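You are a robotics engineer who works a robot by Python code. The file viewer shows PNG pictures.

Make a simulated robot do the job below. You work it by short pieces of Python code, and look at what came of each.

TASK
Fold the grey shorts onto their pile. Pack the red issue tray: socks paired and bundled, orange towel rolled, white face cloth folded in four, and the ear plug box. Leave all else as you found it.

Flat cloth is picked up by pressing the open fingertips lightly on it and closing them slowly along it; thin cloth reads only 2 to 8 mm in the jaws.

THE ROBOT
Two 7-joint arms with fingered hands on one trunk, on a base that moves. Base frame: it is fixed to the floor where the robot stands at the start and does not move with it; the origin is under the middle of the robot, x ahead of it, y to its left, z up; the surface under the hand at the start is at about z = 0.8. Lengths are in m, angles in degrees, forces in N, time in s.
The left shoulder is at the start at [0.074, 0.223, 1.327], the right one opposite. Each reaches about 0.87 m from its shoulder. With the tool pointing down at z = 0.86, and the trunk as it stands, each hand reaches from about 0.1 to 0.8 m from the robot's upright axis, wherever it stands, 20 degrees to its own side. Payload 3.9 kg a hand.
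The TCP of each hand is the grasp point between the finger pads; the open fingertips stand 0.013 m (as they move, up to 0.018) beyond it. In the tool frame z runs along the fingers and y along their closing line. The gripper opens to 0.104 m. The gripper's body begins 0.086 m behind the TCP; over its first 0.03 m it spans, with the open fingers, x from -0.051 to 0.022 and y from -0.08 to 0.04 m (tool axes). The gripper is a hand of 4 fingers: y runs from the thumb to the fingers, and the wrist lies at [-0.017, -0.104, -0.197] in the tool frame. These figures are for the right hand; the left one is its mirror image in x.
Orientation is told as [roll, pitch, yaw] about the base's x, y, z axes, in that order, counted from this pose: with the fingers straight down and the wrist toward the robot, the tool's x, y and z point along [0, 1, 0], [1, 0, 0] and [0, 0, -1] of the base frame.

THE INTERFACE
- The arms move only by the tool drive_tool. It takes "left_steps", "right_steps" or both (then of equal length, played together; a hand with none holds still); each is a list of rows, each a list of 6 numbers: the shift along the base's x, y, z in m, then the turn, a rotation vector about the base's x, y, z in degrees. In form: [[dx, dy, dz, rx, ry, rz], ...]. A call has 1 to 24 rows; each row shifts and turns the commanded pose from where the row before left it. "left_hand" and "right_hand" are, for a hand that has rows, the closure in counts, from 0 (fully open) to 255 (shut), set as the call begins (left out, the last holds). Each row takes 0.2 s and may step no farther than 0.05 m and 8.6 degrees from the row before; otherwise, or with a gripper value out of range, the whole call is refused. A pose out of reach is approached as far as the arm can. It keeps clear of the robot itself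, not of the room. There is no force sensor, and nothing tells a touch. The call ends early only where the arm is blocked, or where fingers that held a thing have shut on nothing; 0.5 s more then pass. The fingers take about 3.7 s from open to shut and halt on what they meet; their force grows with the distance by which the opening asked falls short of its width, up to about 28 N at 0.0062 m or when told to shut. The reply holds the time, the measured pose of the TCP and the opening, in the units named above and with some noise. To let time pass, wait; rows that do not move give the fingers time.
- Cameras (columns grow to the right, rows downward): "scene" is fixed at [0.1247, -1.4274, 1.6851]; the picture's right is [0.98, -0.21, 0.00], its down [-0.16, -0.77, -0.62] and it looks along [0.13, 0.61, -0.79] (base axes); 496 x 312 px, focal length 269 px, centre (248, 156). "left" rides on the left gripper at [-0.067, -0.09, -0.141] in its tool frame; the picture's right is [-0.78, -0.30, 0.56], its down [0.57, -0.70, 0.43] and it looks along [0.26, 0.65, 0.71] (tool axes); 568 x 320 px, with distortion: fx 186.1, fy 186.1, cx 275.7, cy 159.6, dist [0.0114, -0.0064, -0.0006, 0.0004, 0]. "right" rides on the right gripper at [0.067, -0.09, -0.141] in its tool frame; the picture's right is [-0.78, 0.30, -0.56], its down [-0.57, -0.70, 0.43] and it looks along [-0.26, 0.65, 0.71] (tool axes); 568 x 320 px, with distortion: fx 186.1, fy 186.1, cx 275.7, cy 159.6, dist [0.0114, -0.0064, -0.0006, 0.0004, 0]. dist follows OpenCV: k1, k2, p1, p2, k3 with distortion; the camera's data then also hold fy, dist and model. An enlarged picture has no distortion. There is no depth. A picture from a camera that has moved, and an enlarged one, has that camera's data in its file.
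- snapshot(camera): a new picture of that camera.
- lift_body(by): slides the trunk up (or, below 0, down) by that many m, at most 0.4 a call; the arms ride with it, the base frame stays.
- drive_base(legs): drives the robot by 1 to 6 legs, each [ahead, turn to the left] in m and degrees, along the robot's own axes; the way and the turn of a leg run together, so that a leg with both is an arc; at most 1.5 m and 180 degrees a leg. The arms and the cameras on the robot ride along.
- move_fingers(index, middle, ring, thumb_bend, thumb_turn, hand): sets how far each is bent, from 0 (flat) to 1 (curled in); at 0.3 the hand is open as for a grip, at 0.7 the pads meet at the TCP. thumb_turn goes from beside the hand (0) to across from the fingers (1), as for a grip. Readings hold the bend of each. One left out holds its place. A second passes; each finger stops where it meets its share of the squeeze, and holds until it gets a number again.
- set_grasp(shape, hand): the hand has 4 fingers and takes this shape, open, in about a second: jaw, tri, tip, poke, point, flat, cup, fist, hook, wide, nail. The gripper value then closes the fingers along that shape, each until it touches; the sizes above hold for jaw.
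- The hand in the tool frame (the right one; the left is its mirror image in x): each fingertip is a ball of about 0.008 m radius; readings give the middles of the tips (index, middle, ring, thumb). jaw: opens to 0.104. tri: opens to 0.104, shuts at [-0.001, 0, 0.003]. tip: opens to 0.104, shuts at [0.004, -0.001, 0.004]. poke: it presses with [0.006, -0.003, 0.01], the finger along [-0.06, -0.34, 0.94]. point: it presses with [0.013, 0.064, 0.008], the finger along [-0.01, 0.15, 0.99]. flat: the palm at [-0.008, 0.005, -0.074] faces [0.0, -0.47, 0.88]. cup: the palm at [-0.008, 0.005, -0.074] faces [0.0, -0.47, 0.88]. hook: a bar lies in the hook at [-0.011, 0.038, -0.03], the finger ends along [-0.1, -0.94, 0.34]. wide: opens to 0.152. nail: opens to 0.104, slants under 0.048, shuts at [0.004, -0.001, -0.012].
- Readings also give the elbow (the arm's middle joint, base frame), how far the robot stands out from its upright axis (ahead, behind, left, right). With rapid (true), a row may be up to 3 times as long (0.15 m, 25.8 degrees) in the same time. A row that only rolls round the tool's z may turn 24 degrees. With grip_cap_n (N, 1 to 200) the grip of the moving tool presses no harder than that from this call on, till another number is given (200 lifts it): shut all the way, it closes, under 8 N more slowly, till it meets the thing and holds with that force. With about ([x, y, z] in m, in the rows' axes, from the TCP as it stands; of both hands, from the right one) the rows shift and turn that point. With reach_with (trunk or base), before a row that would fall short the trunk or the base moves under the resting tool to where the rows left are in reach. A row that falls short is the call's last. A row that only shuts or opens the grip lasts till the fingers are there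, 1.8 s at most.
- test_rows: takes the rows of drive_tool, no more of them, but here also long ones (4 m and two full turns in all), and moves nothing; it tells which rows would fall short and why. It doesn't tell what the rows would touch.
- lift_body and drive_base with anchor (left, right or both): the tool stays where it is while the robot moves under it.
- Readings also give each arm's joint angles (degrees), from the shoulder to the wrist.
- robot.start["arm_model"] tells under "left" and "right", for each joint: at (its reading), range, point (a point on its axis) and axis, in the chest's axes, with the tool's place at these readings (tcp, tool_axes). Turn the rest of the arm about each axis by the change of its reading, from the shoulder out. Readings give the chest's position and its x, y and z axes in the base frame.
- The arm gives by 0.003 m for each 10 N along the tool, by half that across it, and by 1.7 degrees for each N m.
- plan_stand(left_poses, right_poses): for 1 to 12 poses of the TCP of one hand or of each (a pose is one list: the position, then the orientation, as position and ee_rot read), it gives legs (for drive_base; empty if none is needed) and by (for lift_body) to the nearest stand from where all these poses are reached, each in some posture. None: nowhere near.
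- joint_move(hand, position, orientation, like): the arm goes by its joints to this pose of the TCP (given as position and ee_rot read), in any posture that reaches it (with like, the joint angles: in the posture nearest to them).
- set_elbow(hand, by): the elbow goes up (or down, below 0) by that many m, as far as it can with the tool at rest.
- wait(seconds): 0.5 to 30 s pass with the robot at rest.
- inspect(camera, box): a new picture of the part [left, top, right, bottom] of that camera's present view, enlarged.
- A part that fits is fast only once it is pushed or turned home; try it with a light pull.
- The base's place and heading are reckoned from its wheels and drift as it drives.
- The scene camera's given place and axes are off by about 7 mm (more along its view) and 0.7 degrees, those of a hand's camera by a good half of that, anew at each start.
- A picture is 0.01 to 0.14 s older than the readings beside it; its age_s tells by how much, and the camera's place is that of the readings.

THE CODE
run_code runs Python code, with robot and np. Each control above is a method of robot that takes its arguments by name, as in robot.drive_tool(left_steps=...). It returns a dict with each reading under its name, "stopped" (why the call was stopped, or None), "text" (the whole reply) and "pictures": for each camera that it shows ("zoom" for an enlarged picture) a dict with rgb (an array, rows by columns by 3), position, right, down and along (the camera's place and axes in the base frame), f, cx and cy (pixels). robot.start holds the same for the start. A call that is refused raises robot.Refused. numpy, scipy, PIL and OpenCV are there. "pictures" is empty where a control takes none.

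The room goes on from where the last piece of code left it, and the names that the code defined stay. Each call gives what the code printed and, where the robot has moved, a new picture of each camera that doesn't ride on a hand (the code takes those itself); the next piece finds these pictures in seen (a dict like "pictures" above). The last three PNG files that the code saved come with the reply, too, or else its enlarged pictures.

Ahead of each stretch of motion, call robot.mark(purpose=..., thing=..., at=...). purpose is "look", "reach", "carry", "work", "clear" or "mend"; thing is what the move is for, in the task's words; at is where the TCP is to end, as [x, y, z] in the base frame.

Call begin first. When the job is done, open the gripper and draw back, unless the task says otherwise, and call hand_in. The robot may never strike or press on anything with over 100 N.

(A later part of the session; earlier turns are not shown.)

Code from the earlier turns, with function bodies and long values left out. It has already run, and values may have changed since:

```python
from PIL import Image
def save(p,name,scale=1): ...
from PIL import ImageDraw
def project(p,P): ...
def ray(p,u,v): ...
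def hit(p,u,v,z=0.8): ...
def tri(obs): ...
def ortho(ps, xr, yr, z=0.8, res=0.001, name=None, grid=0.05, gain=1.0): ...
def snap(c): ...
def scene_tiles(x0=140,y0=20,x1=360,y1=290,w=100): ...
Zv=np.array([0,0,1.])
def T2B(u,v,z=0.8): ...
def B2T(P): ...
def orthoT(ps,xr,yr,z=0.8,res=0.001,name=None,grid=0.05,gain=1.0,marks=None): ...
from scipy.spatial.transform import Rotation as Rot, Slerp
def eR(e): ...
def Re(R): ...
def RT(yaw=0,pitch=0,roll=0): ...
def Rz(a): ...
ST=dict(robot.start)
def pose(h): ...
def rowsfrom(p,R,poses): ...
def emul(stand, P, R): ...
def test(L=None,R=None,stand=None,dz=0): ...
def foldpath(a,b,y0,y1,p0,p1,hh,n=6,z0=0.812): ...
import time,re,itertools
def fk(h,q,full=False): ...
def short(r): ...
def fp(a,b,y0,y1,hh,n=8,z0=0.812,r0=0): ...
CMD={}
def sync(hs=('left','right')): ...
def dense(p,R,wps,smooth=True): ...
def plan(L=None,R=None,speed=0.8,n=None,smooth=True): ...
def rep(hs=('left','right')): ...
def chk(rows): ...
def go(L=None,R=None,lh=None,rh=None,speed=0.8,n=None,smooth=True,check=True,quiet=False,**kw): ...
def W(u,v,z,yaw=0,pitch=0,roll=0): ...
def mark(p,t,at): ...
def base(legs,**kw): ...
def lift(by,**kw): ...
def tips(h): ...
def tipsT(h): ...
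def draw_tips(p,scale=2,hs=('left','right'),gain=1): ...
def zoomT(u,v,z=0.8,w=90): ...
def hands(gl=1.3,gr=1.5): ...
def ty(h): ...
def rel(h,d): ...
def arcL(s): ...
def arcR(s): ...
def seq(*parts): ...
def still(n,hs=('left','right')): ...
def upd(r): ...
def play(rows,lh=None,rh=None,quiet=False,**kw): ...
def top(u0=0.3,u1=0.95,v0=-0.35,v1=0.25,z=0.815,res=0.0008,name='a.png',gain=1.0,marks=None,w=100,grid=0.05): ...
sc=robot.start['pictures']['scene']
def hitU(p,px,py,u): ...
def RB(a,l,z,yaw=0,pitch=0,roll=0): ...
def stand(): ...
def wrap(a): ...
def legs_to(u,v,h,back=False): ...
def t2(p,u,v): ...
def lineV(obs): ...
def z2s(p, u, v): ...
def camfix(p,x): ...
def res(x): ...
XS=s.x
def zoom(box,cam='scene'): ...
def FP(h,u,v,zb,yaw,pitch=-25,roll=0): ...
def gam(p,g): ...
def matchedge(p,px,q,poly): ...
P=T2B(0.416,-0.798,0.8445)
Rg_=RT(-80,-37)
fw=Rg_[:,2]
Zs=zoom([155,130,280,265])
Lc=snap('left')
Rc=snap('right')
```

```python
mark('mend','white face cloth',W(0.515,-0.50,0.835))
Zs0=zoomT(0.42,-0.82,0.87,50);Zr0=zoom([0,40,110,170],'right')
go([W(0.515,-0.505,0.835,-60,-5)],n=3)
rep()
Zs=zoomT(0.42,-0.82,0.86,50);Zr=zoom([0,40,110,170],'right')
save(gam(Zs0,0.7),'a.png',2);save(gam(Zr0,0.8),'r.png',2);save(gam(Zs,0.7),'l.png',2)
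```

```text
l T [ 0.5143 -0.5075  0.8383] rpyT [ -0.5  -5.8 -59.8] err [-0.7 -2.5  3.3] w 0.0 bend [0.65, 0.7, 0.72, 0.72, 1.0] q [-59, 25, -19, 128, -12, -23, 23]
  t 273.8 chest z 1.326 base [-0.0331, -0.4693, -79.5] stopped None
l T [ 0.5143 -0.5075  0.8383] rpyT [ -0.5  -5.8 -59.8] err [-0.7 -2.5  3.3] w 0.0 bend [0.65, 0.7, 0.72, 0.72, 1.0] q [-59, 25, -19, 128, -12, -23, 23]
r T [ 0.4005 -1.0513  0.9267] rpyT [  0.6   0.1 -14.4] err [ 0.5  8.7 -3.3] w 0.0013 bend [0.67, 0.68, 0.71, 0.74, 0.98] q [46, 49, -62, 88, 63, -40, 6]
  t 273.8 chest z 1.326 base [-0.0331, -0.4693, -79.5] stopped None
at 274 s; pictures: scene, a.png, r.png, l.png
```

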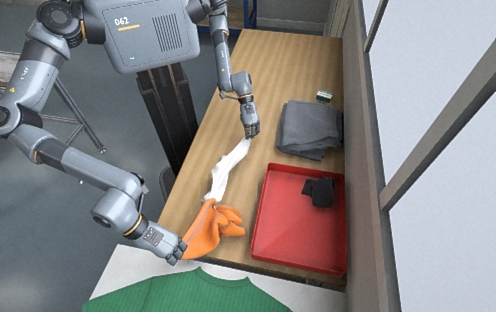

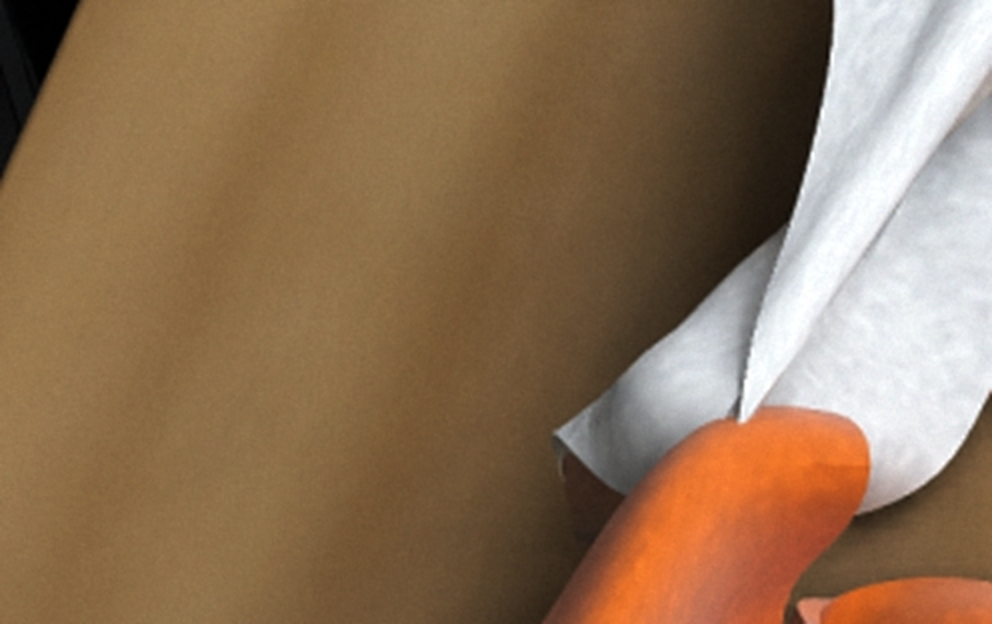

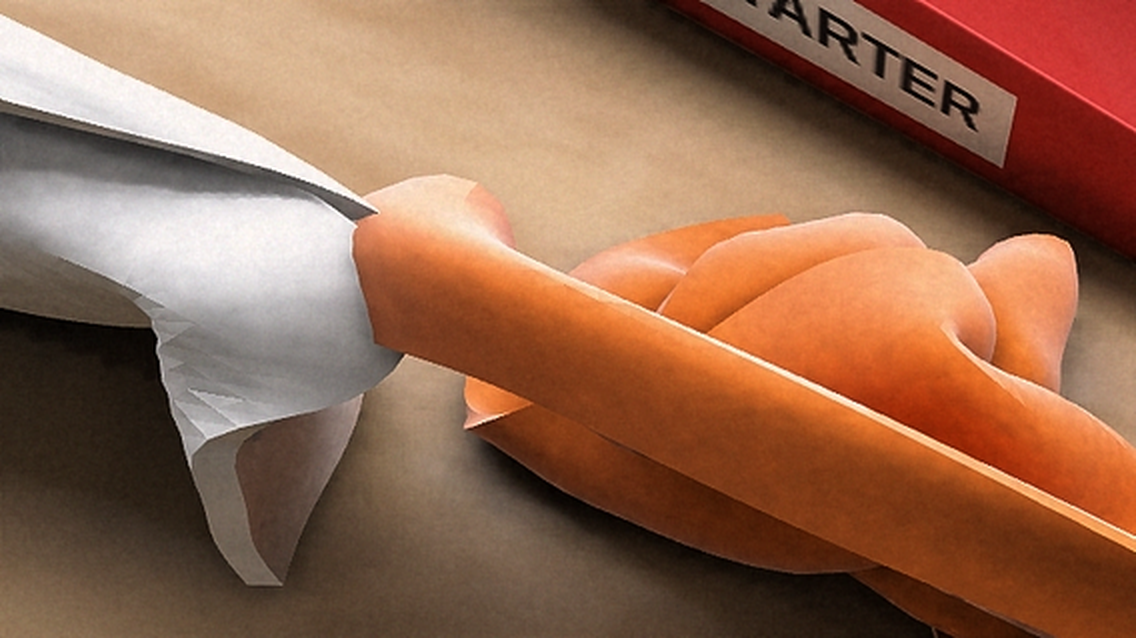

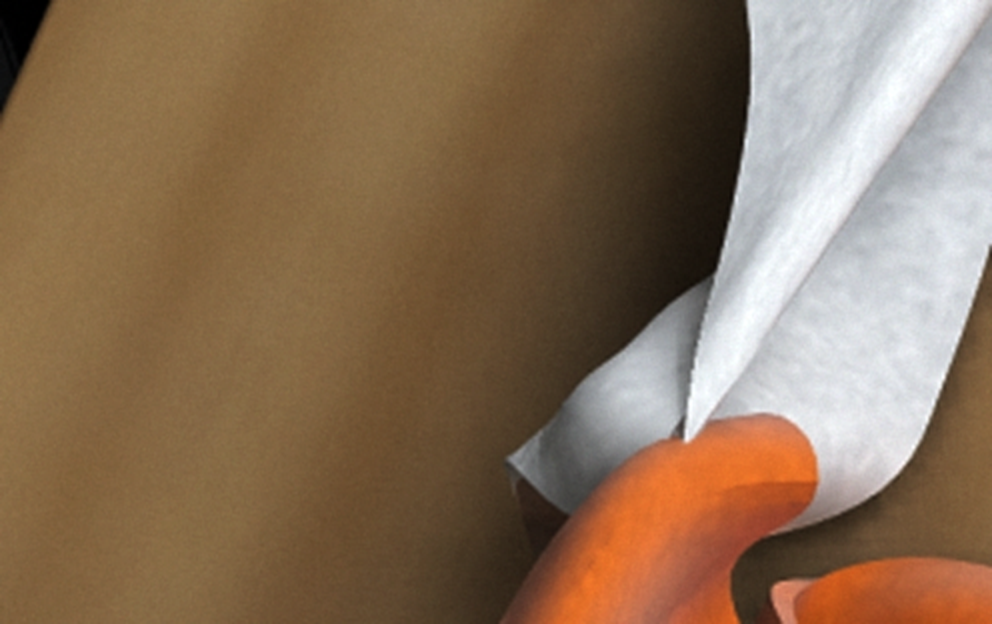

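```python
Zr=zoom([0,55,95,125],'right');save(gam(Zr,0.8),'r.png',2)
Zs=zoom([168,175,251,227]);save(gam(Zs,0.6),'a.png',2)
save(gam(snap('left'),0.8),'l.png',2)
print(B2T(tri([t2(Zs0,742,420),t2(Zr0,375,213)])[0]))
```

```text
[ 0.45314164 -0.84240996  0.8802854 ]
at 274 s; pictures: r.png, a.png, l.png
```

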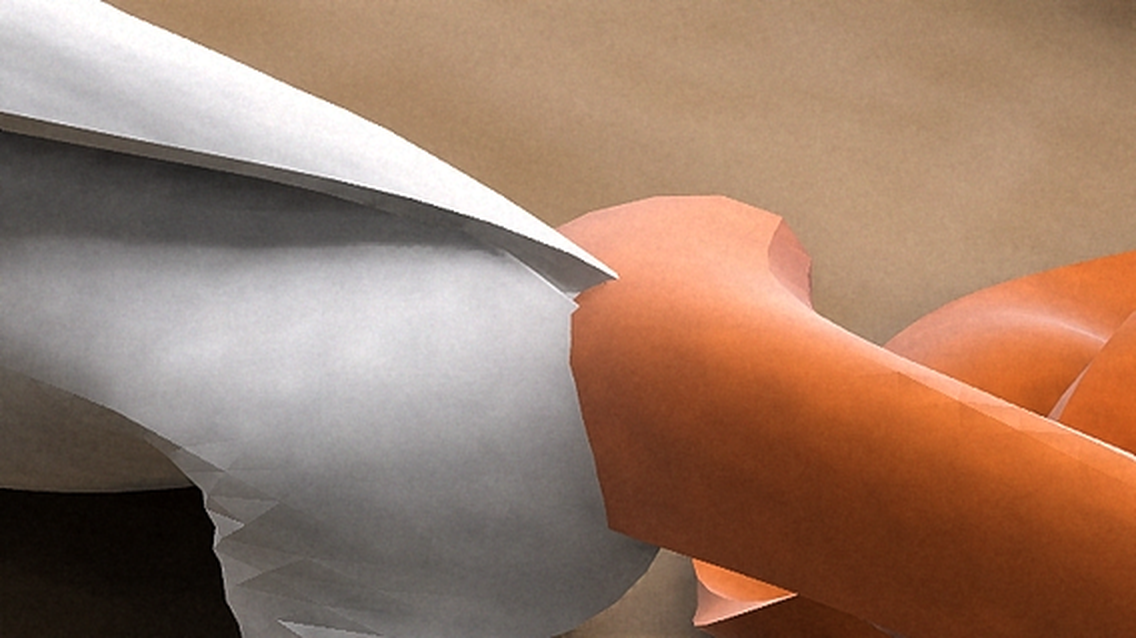

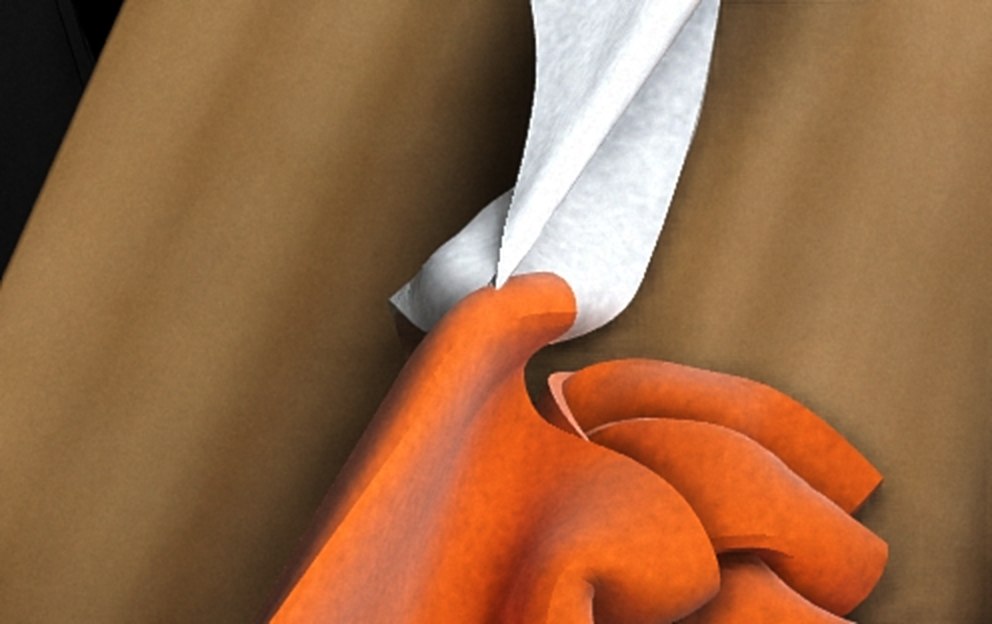

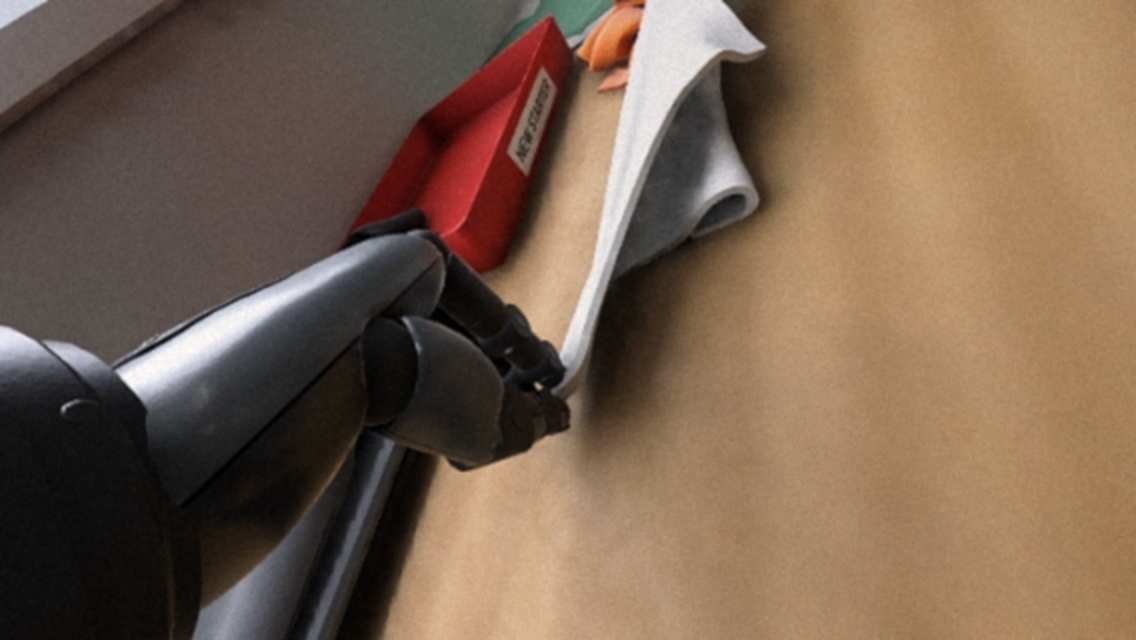

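```python
t=time.time()
go([W(0.505,-0.57,0.86,-60,-5)],speed=0.4)
print(time.time()-t)
rep()
Zr=zoom([0,55,140,175],'right');save(gam(Zr,0.8),'r.png',2)
Zs=zoom([168,175,251,227]);save(gam(Zs,0.6),'a.png',2)
save(gam(snap('left'),0.8),'l.png',2)
```

```text
l T [ 0.5045 -0.568   0.8608] rpyT [  0.1  -5.1 -59.9] err [-0.5  2.   0.8] w 0.0 bend [0.65, 0.7, 0.72, 0.72, 1.0] q [-51, 20, -24, 131, -16, -36, 23]
  t 275.3 chest z 1.326 base [-0.0331, -0.4693, -79.5] stopped None
10.780975341796875
l T [ 0.5045 -0.568   0.8608] rpyT [  0.1  -5.1 -59.9] err [-0.5  2.   0.8] w 0.0 bend [0.65, 0.7, 0.72, 0.72, 1.0] q [-51, 20, -24, 131, -16, -36, 23]
r T [ 0.3985 -1.0581  0.9291] rpyT [  0.1   0.  -14.9] err [-1.5  1.9 -0.9] w 0.0011 bend [0.66, 0.68, 0.71, 0.74, 0.98] q [46, 49, -62, 88, 62, -40, 6]
  t 275.3 chest z 1.326 base [-0.0331, -0.4693, -79.5] stopped None
at 276 s; pictures: scene, r.png, a.png, l.png
```

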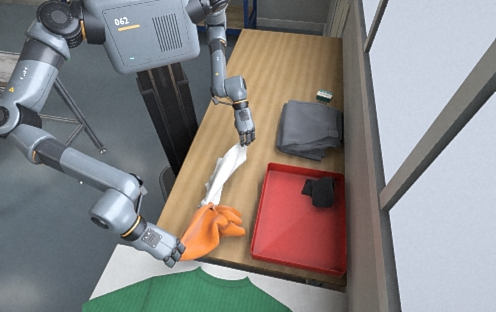

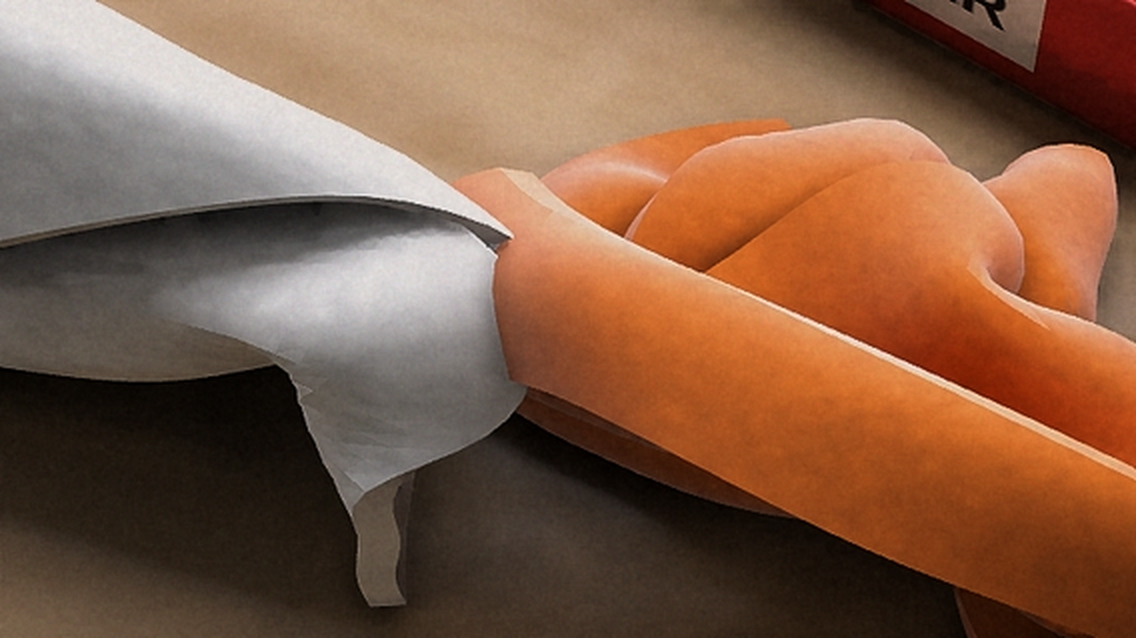

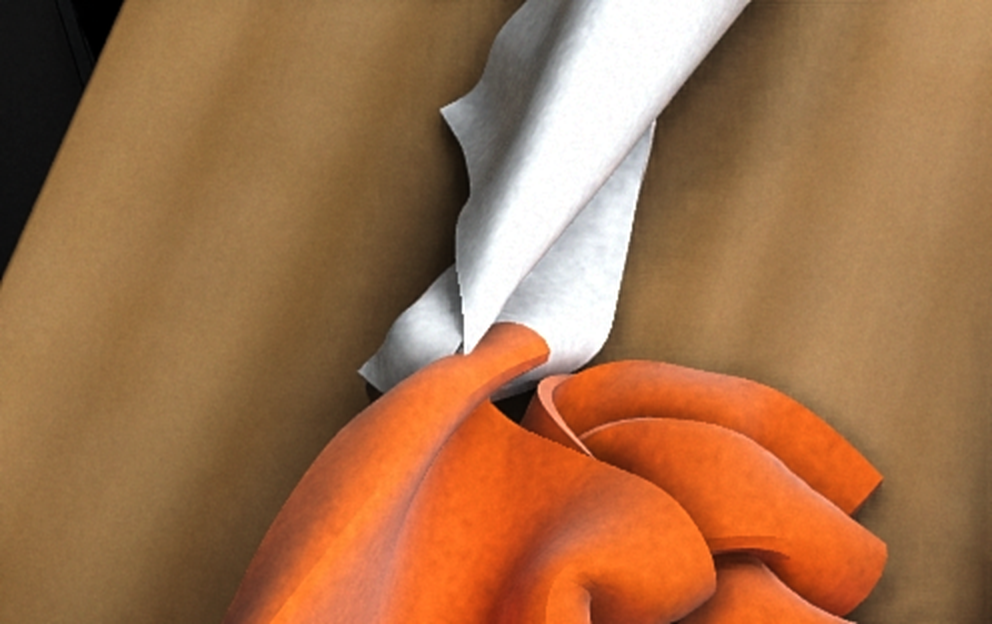

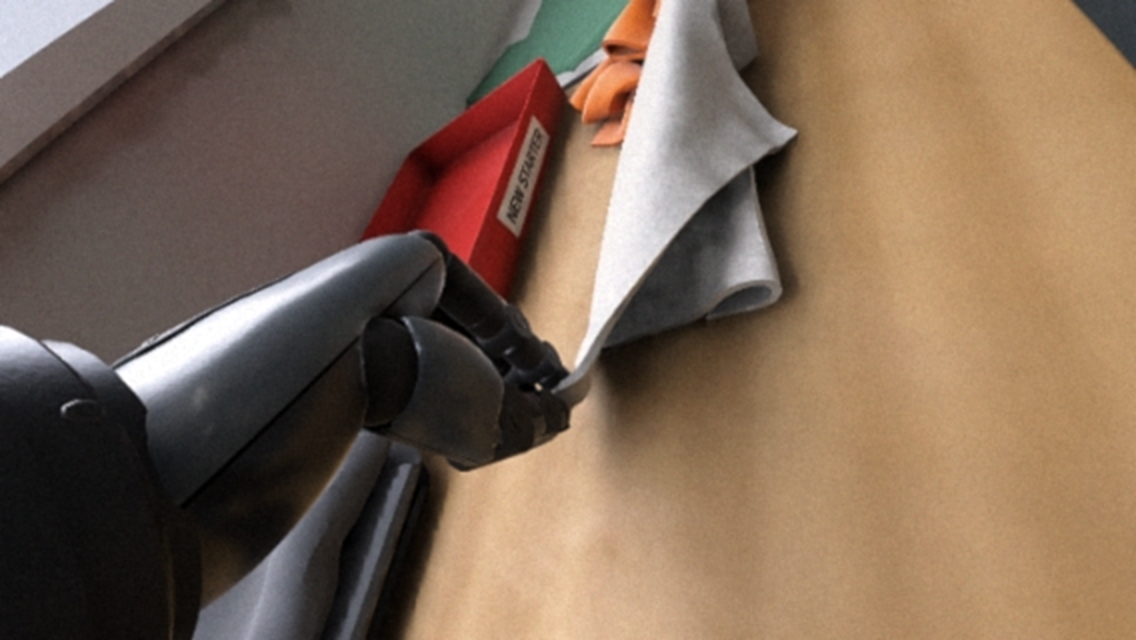

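```python
def B2R(P):
    bx,by,bh=ST['robot x, y, heading']; return Rz(-bh)@(np.asarray(P)-[bx,by,0])
print(B2R(CMD['left'][0]).round(3),B2R(CMD['right'][0]).round(3))
Lw=[RB(0.42,0.24,0.95,-8,-5),RB(0.55,0.31,1.15,-15,-25),RB(0.58,0.35,1.40,-20,-45)]
Rw=[RB(0.62,-0.12,1.0,25,-5),RB(0.60,-0.15,1.12,10,-25),RB(0.58,-0.14,1.28,0,-40)]
rows=plan(Lw,Rw,speed=0.6)
def gap(rows):
    a=CMD['left'][0]+np.cumsum(rows['left'][:,:3],0);b=CMD['right'][0]+np.cumsum(rows['right'][:,:3],0)
    return np.linalg.norm(a-b,axis=1)
print(gap(rows).round(3),chk(rows))
```

```text
[0.299 0.221 0.86 ] [ 0.648 -0.139  0.93 ]
[0.481 0.458 0.439 0.425 0.416 0.411 0.411 0.415 0.422 0.432 0.442 0.452
 0.461 0.467 0.473 0.478 0.484 0.489 0.494 0.498 0.502 0.504]
at 276 s; pictures: scene
```

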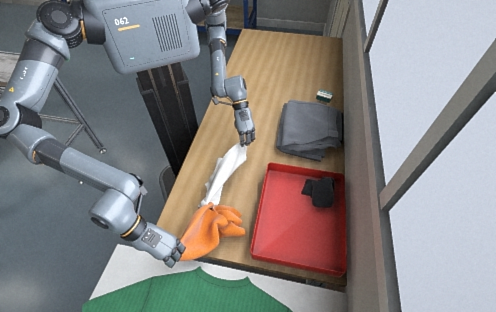

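```python
mark('carry','orange towel',RB(0.58,-0.14,1.28))
play(rows)
save(gam(snap('scene'),0.8),'a.png',2)
save(gam(snap('left'),0.9),'l.png',2);save(gam(snap('right'),0.9),'r.png',2)
```

```text
l T [ 0.7692 -0.7302  1.4008] rpyT [ -0.2 -45.  -76. ] err [0.4 1.2 0.8] w 0.0 bend [0.66, 0.7, 0.72, 0.72, 1.0] q [18, 55, 26, 124, 67, -62, 8]
r T [ 0.36   -1.0018  1.2794] rpyT [  0.  -40.  -56.4] err [-1.5  2.2 -0.6] w 0.0011 bend [0.65, 0.66, 0.71, 0.74, 1.0] q [34, 58, -36, 137, 2, -78, 69]
  t 281.1 chest z 1.3264 base [-0.0331, -0.4693, -79.5] stopped None
at 282 s; pictures: scene, a.png, l.png, r.png
```

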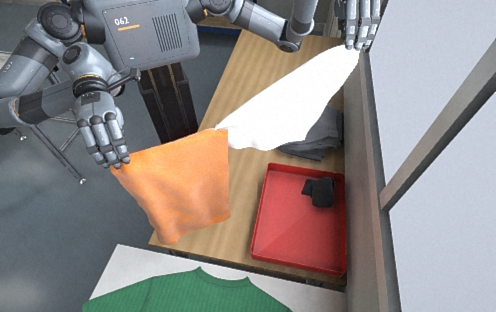

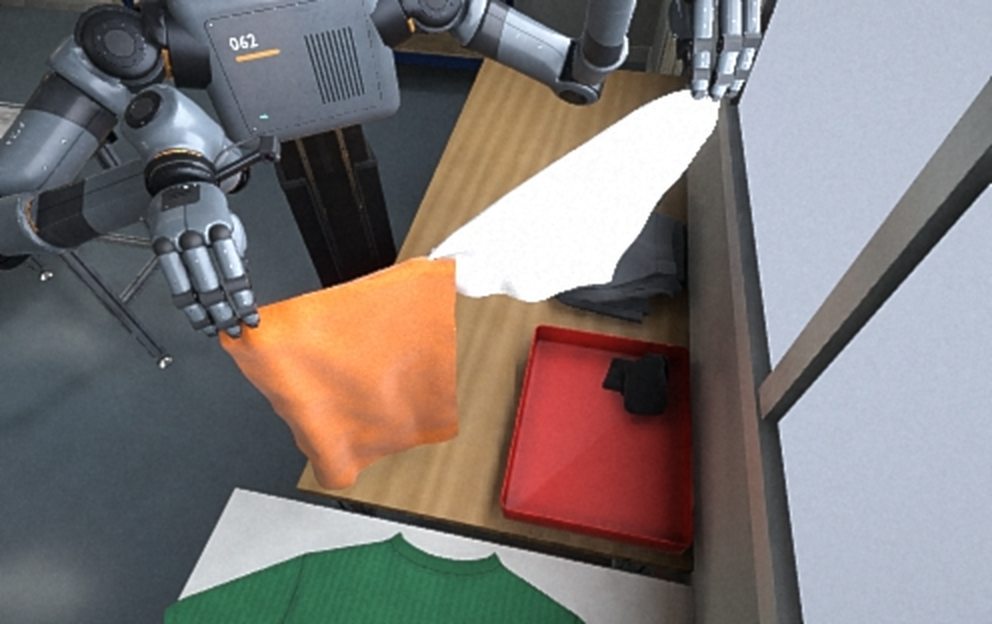

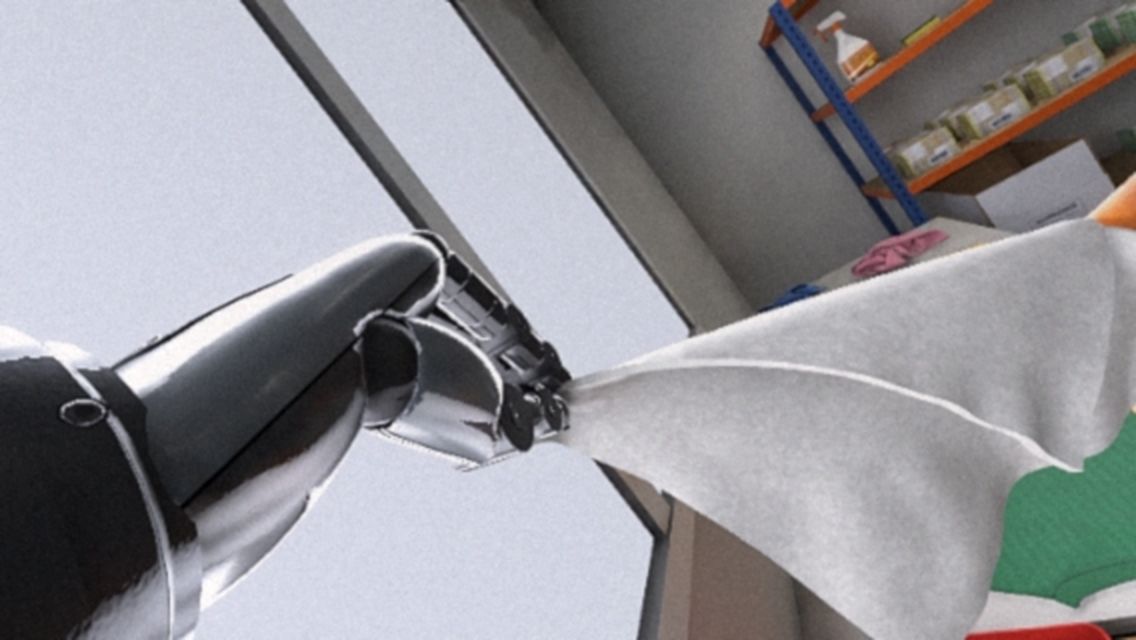

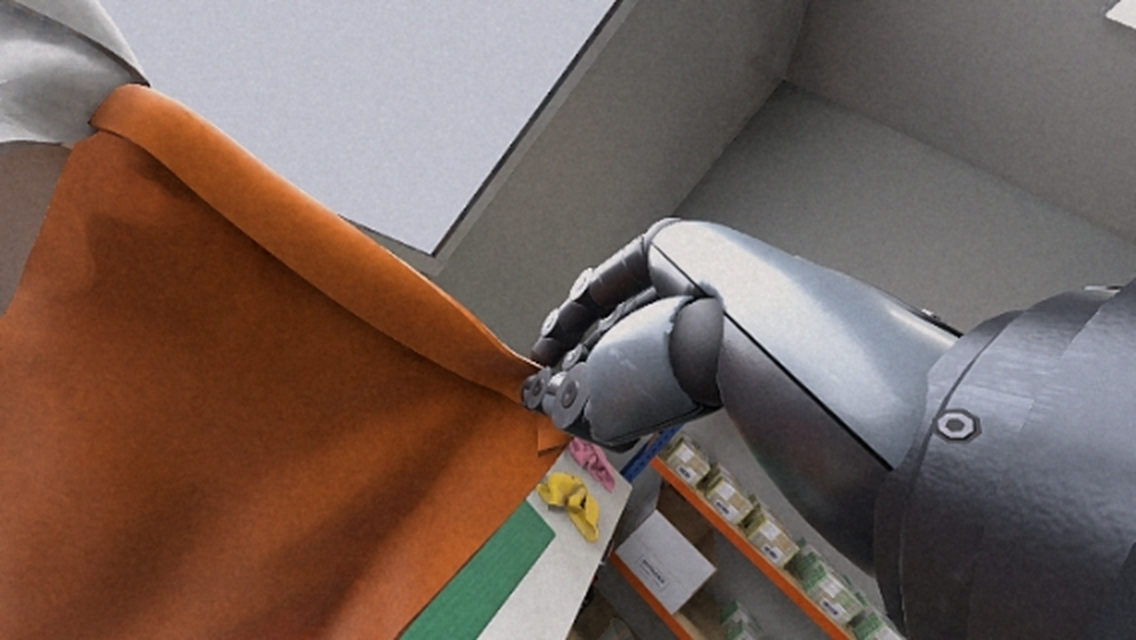

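```python
Zs=zoom([185,105,268,157]);save(gam(Zs,0.5),'a.png',2)
Zr=zoom([20,10,115,90],'right');save(Zr,'r.png',2)
Zl=zoom([473,70,568,150],'left');save(Zl,'l.png',2)
Sc=camfix(snap('scene'),XS)
def hitplane(p,px,py,P0,n):
    d=ray(p,px,py);return p['position']+d*((P0-p['position'])@n)/(d@n)
n=Rz(ST['robot x, y, heading'][2])@[1,0,0]
for nm,px in[('botL',(229,217)),('botR',(170,244)),('topL',(228,130)),('link',(216,128))]:
    print(nm,B2R(hitplane(Sc,*px,pose('right')[0]+n*0.015,n)).round(3))
```

```text
botL [0.592 0.054 0.884]
botR [ 0.592 -0.144  0.856]
topL [0.592 0.074 1.279]
link [0.592 0.049 1.295]
at 286 s; pictures: a.png, r.png, l.png
```

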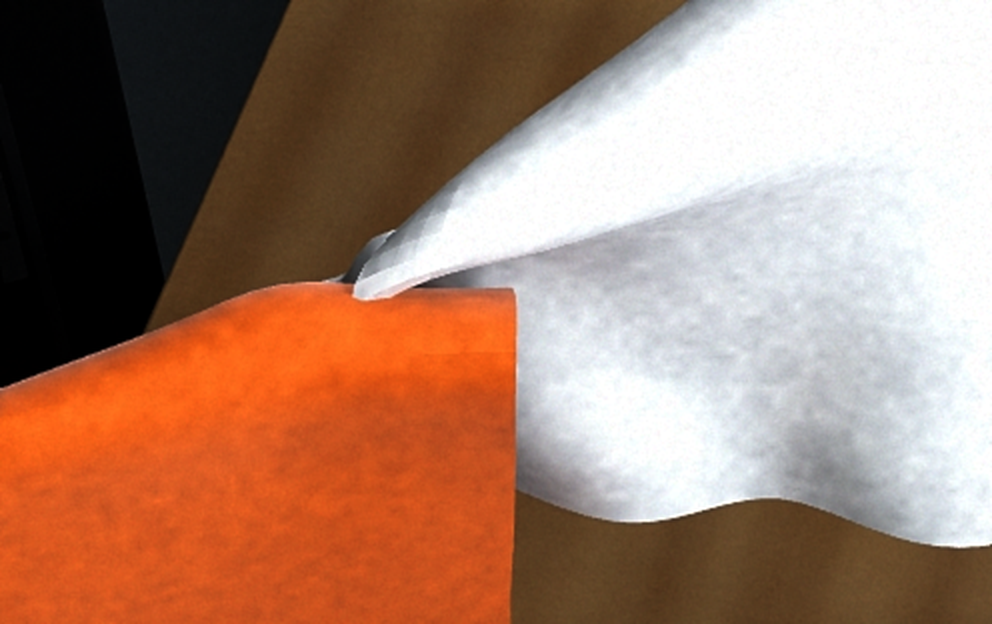

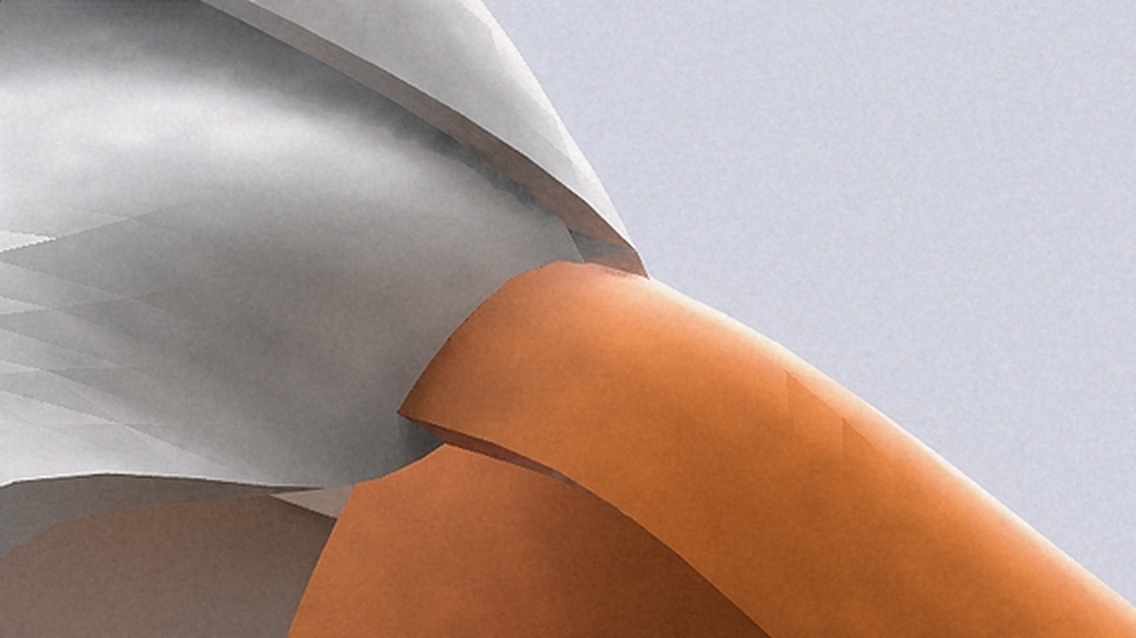

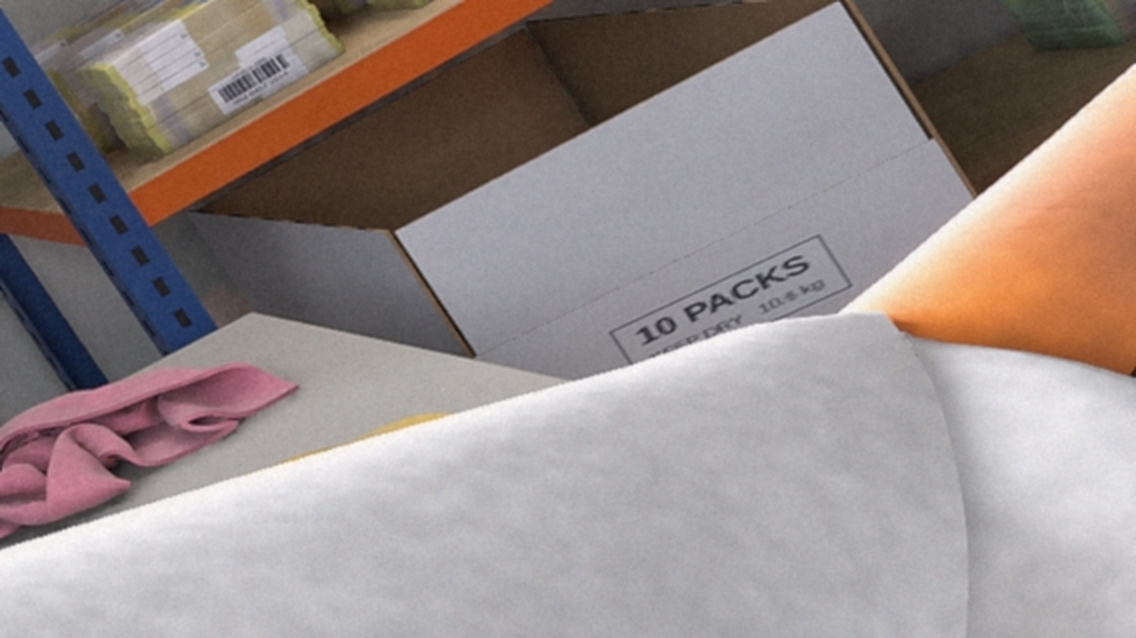

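```python
mark('mend','white face cloth',RB(0.58,0.37,1.40))
def errR(h): return (B2R(pose(h)[0])-B2R(CMD[h][0]))*1000
e0=errR('left'),errR('right')
dline=CMD['left'][0]-CMD['right'][0];dline/=np.linalg.norm(dline)
def tens(): return float(((errR('right')-e0[1])-(errR('left')-e0[0]))[1]/2/0.15)
go([rel('left',dline*0.016)],n=3,check=False,quiet=True)
print(round(tens(),1))
for i in range(4):
    if tens()>14: break
    go([rel('left',dline*0.006)],n=1,check=False,quiet=True);print(round(tens(),1))
p,R=CMD['left']
def tw(a): return (p,Rot.from_rotvec(dline*np.radians(a)).as_matrix()@R)
for a in(-60,-45,60,45): print(a,chk(plan([tw(a)]))[:100])
```

```text
3.3
3.3
3.5
7.6
11.4
-60 
-45 
60 
45
at 290 s; pictures: scene
```

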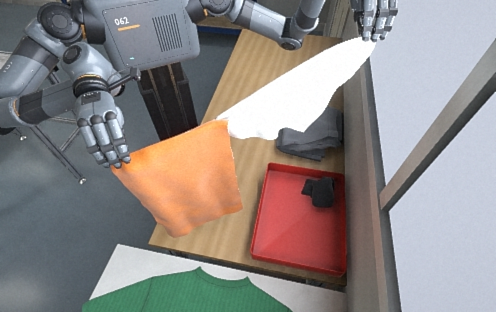

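```python
go([rel('left',dline*0.007)],n=1,check=False,quiet=True);print(round(tens(),1))
p,R=CMD['left']
go([tw(-55),tw(0),tw(55),tw(0)],speed=1.0,check=False);print(round(tens(),1))
Zs=zoom([185,95,268,147]);save(gam(Zs,0.5),'a.png',2)
Zr=zoom([20,0,135,90],'right');save(Zr,'r.png',2)
```

```text
13.4
l T [ 0.8055 -0.7051  1.4113] rpyT [ -0.3 -45.2 -75.8] err [-1.2  0.9  0.1] w 0.0 bend [0.66, 0.7, 0.72, 0.71, 1.0] q [15, 60, 30, 118, 76, -60, 2]
  t 298.2 chest z 1.3254 base [-0.0331, -0.4693, -79.5] stopped None
12.1
at 299 s; pictures: scene, a.png, r.png
```

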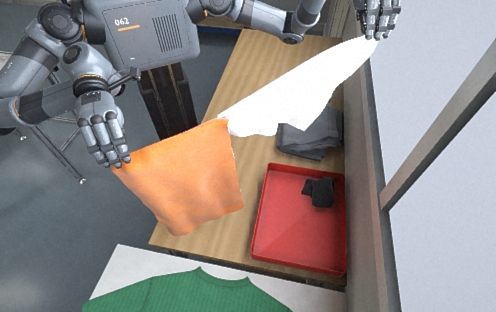

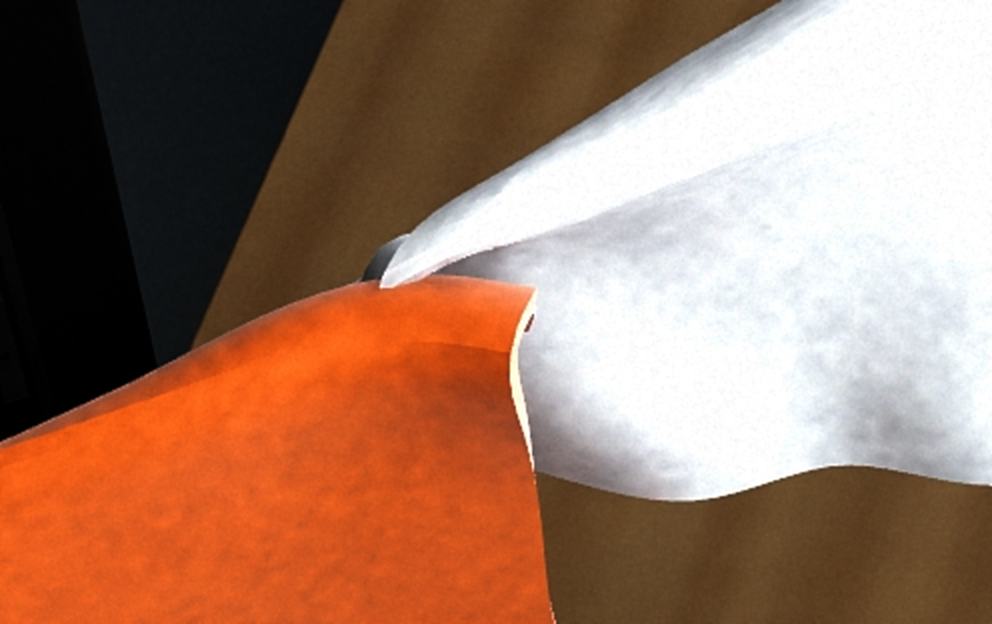

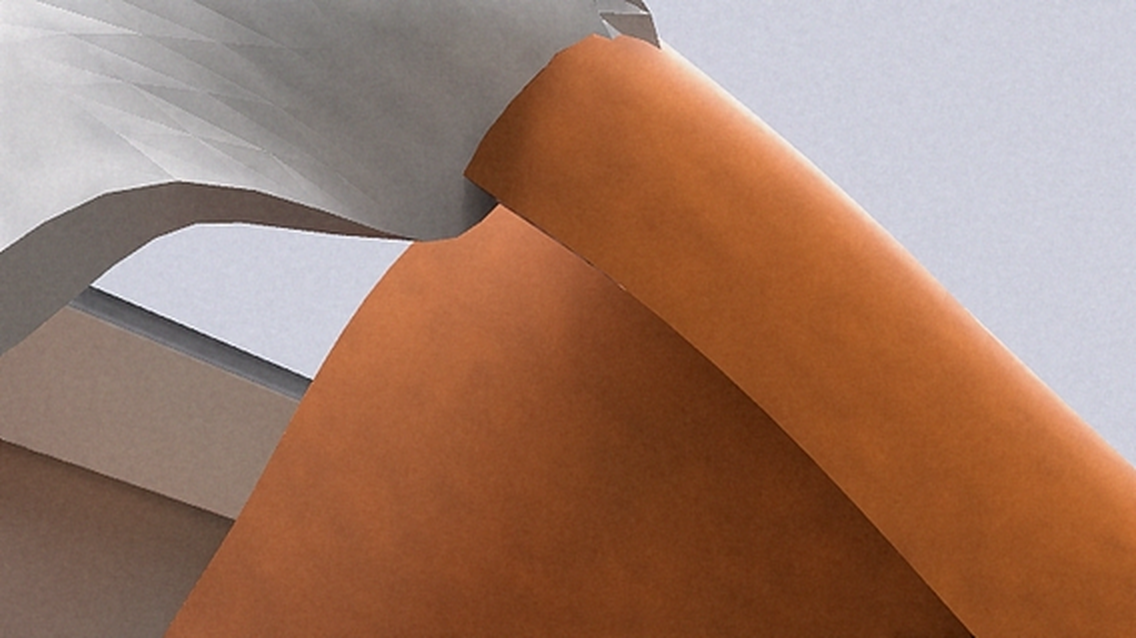

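```python
mark('carry','orange towel',W(0.5,-0.24,0.83))
Lw=[RB(0.50,0.405,1.42,-20,-45)];Rw=[RB(0.50,-0.112,1.325,0,-40)]
rows=plan(Lw,Rw,speed=0.5);print(gap(rows).round(3),chk(rows))
play(rows)
u0,v0,h0=stand()
base([[0,float(45-h0)],[0.08,0]]);print(stand())
save(gam(snap('left'),0.9),'l.png',2);save(gam(snap('right'),0.9),'r.png',2)
save(zoom([170,0,350,150]),'a.png',2)
```

```text
[0.545 0.538 0.532 0.526] 
l T [ 0.7708 -0.6297  1.4208] rpyT [  0.  -45.5 -75.9] err [0.9 4.7 0.8] w 0.0 bend [0.67, 0.7, 0.72, 0.71, 1.0] q [7, 56, 47, 128, 82, -69, 2]
r T [ 0.3389 -0.9171  1.3242] rpyT [ -0.1 -40.  -56.2] err [-1.4  4.8 -0.8] w 0.0011 bend [0.65, 0.66, 0.71, 0.74, 1.0] q [27, 7, -28, 144, -24, -98, 25]
  t 300.5 chest z 1.3255 base [-0.0331, -0.4693, -79.4] stopped None
l T [0.2667 0.2558 1.4195] rpyT [ -0.3 -45.   26.9] err [0. 0. 0.] w 0.0 bend [0.67, 0.7, 0.72, 0.71, 1.0] q [7, 56, 47, 127, 82, -69, 2]
r T [ 0.6404 -0.1018  1.3227] rpyT [ -0.  -39.9  46.4] err [0. 0. 0.] w 0.0013 bend [0.65, 0.7, 0.71, 0.74, 0.98] q [28, 7, -28, 144, -24, -98, 25]
  t 306.6 chest z 1.3254 base [0.0426, -0.438, 23.4] stopped None
(np.float64(0.21237474596779415), np.float64(-0.3854292766190899), np.float64(46.7))
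at 308 s; pictures: scene, l.png, r.png, a.png
```

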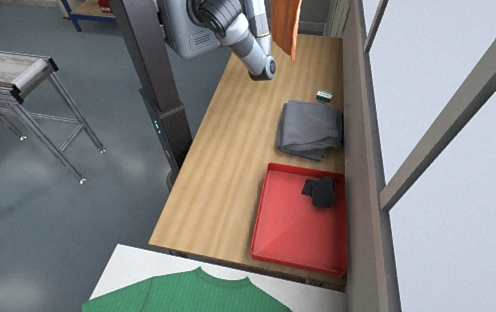

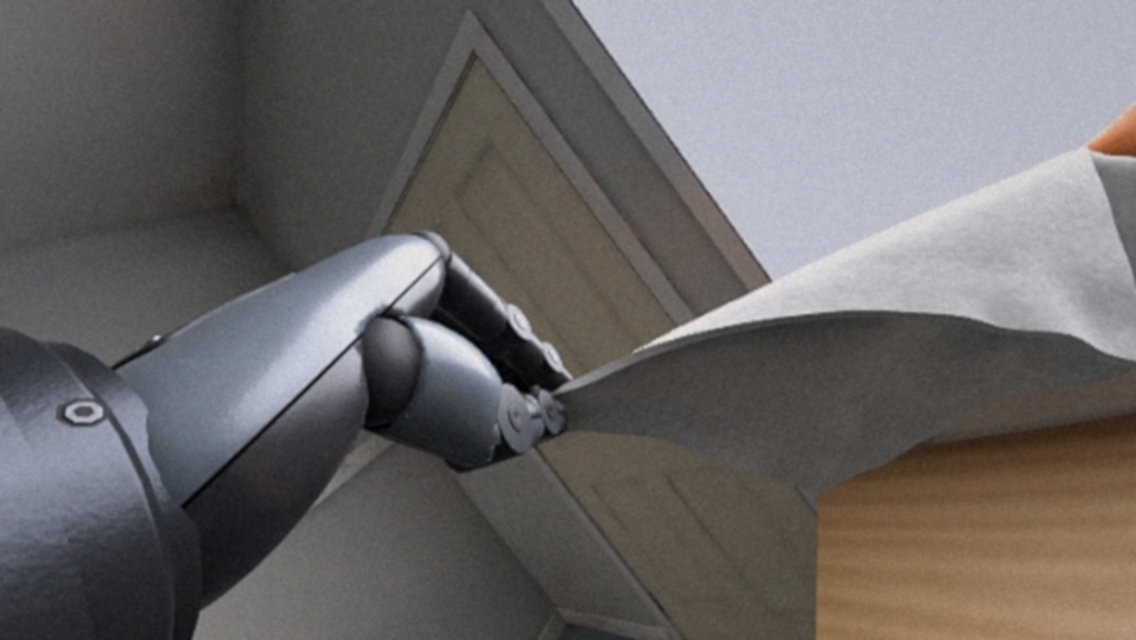

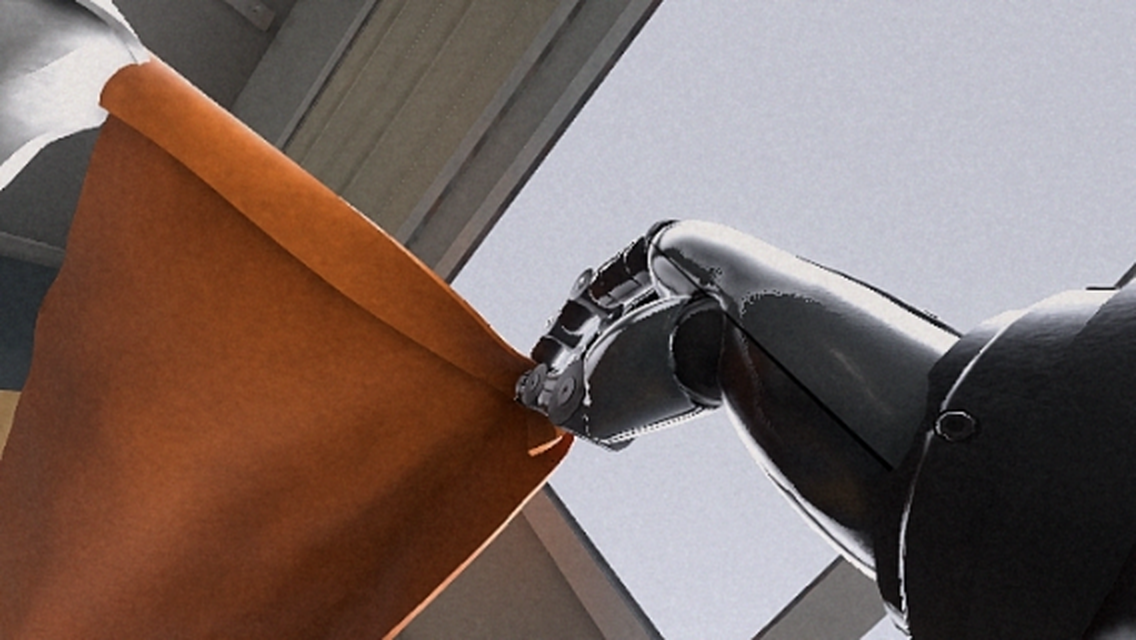

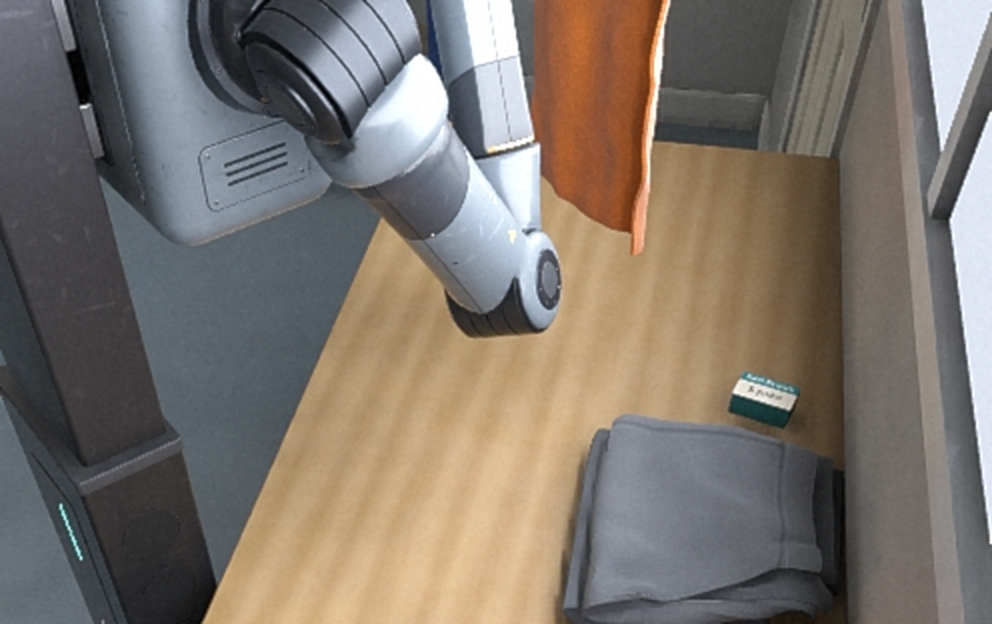

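```python
KB=list(ST['robot x, y, heading'])
def K(a,l,z,yaw=0,pitch=0,roll=0): return (Rz(KB[2])@np.array([a,l,0])+np.array([KB[0],KB[1],z]),eR([roll,pitch,yaw+KB[2]]))
def B2K(P): return Rz(-KB[2])@(np.asarray(P)-[KB[0],KB[1],0])
def tipsK(h): return np.array([B2K(t) for t in tips(h)])
pts=[(0.70,1.29,-42),(0.73,1.225,-42),(0.67,1.175,-38),(0.56,1.07,-28),(0.44,0.94,-15),(0.36,0.865,-6)]
Rw=[K(a,-0.112,z,0,p) for a,z,p in pts]
Lw=[K(a,0.41,z+dz,-22,p-5) for (a,z,p),dz in zip(pts,(0.085,0.075,0.07,0.07,0.06,0.05))]
rows=plan(Lw,Rw,speed=0.5);print(gap(rows).round(3),chk(rows))
```

```text
[0.527 0.528 0.528 0.529 0.529 0.529 0.529 0.529 0.529 0.528 0.528 0.527
 0.527 0.527 0.527 0.527 0.527 0.527 0.527 0.527 0.527 0.527 0.526 0.526
 0.526 0.526 0.526 0.525 0.525 0.525 0.525 0.525 0.524]
at 310 s; pictures: scene
```

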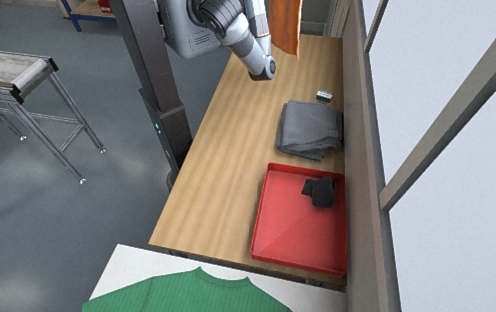

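```python
play(rows)
def topK(a0=0.2,a1=0.85,l0=-0.25,l1=0.45,z=0.805,res=0.0008,name='a.png',ps=None,gain=1.0,marks=(),w=100):
    if ps is None:
        c=np.array([project(sc,K(a,l,z)[0]) for a in(a0,a1) for l in(l0,l1)])
        lo=np.maximum(c.min(0)-4,0);hi=np.minimum(c.max(0)+4,[496,312]);h=w*312/496;ps=[]
        nx=max(1,int(np.ceil((hi[0]-lo[0]-w)/(w-5)))+1);ny=max(1,int(np.ceil((hi[1]-lo[1]-h)/(h-5)))+1)
        for y in np.linspace(lo[1],max(lo[1],hi[1]-h),ny):
            for x in np.linspace(lo[0],max(lo[0],hi[0]-w),nx):
                x=min(int(x),496-w);y=min(int(y),int(312-h)-1);ps.append(zoom([x,y,x+w,y+int(h)]))
    if isinstance(ps,dict): ps=[ps]
    M=Rz(-KB[2]);o=np.array([KB[0],KB[1],0])
    qs=[dict(p,position=M@(p['position']-o),right=M@p['right'],down=M@p['down'],along=M@p['along']) for p in ps]
    ortho(qs,(a0,a1),(l0,l1),z=z,res=res,name=name,gain=gain)
    if len(marks):
        I=Image.open(name);D=ImageDraw.Draw(I)
        for m in marks:
            r=(a1-m[0])/res;c=(l1-m[1])/res;D.ellipse([c-4,r-4,c+4,r+4],outline=(255,0,255),width=2)
        I.save(name)
    return ps
topK()
save(gam(snap('left'),0.9),'l.png',2);save(gam(snap('right'),0.9),'r.png',2)
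```

```text
l T [0.1595 0.1544 0.9161] rpyT [ -0.2 -11.3  24.9] err [-1.3 -3.4  1.1] w 0.0 bend [0.67, 0.7, 0.72, 0.71, 1.0] q [-42, 36, 17, 126, 69, -45, -36]
r T [ 0.5382 -0.202   0.8653] rpyT [-0.2 -6.3 46.8] err [-2.6 -1.8  0.3] w 0.0015 bend [0.66, 0.7, 0.71, 0.73, 0.98] q [-30, 21, -43, 121, -36, -53, 50]
  t 320.1 chest z 1.3257 base [0.0423, -0.4382, 23.4] stopped None
at 322 s; pictures: scene, a.png, l.png, r.png
```

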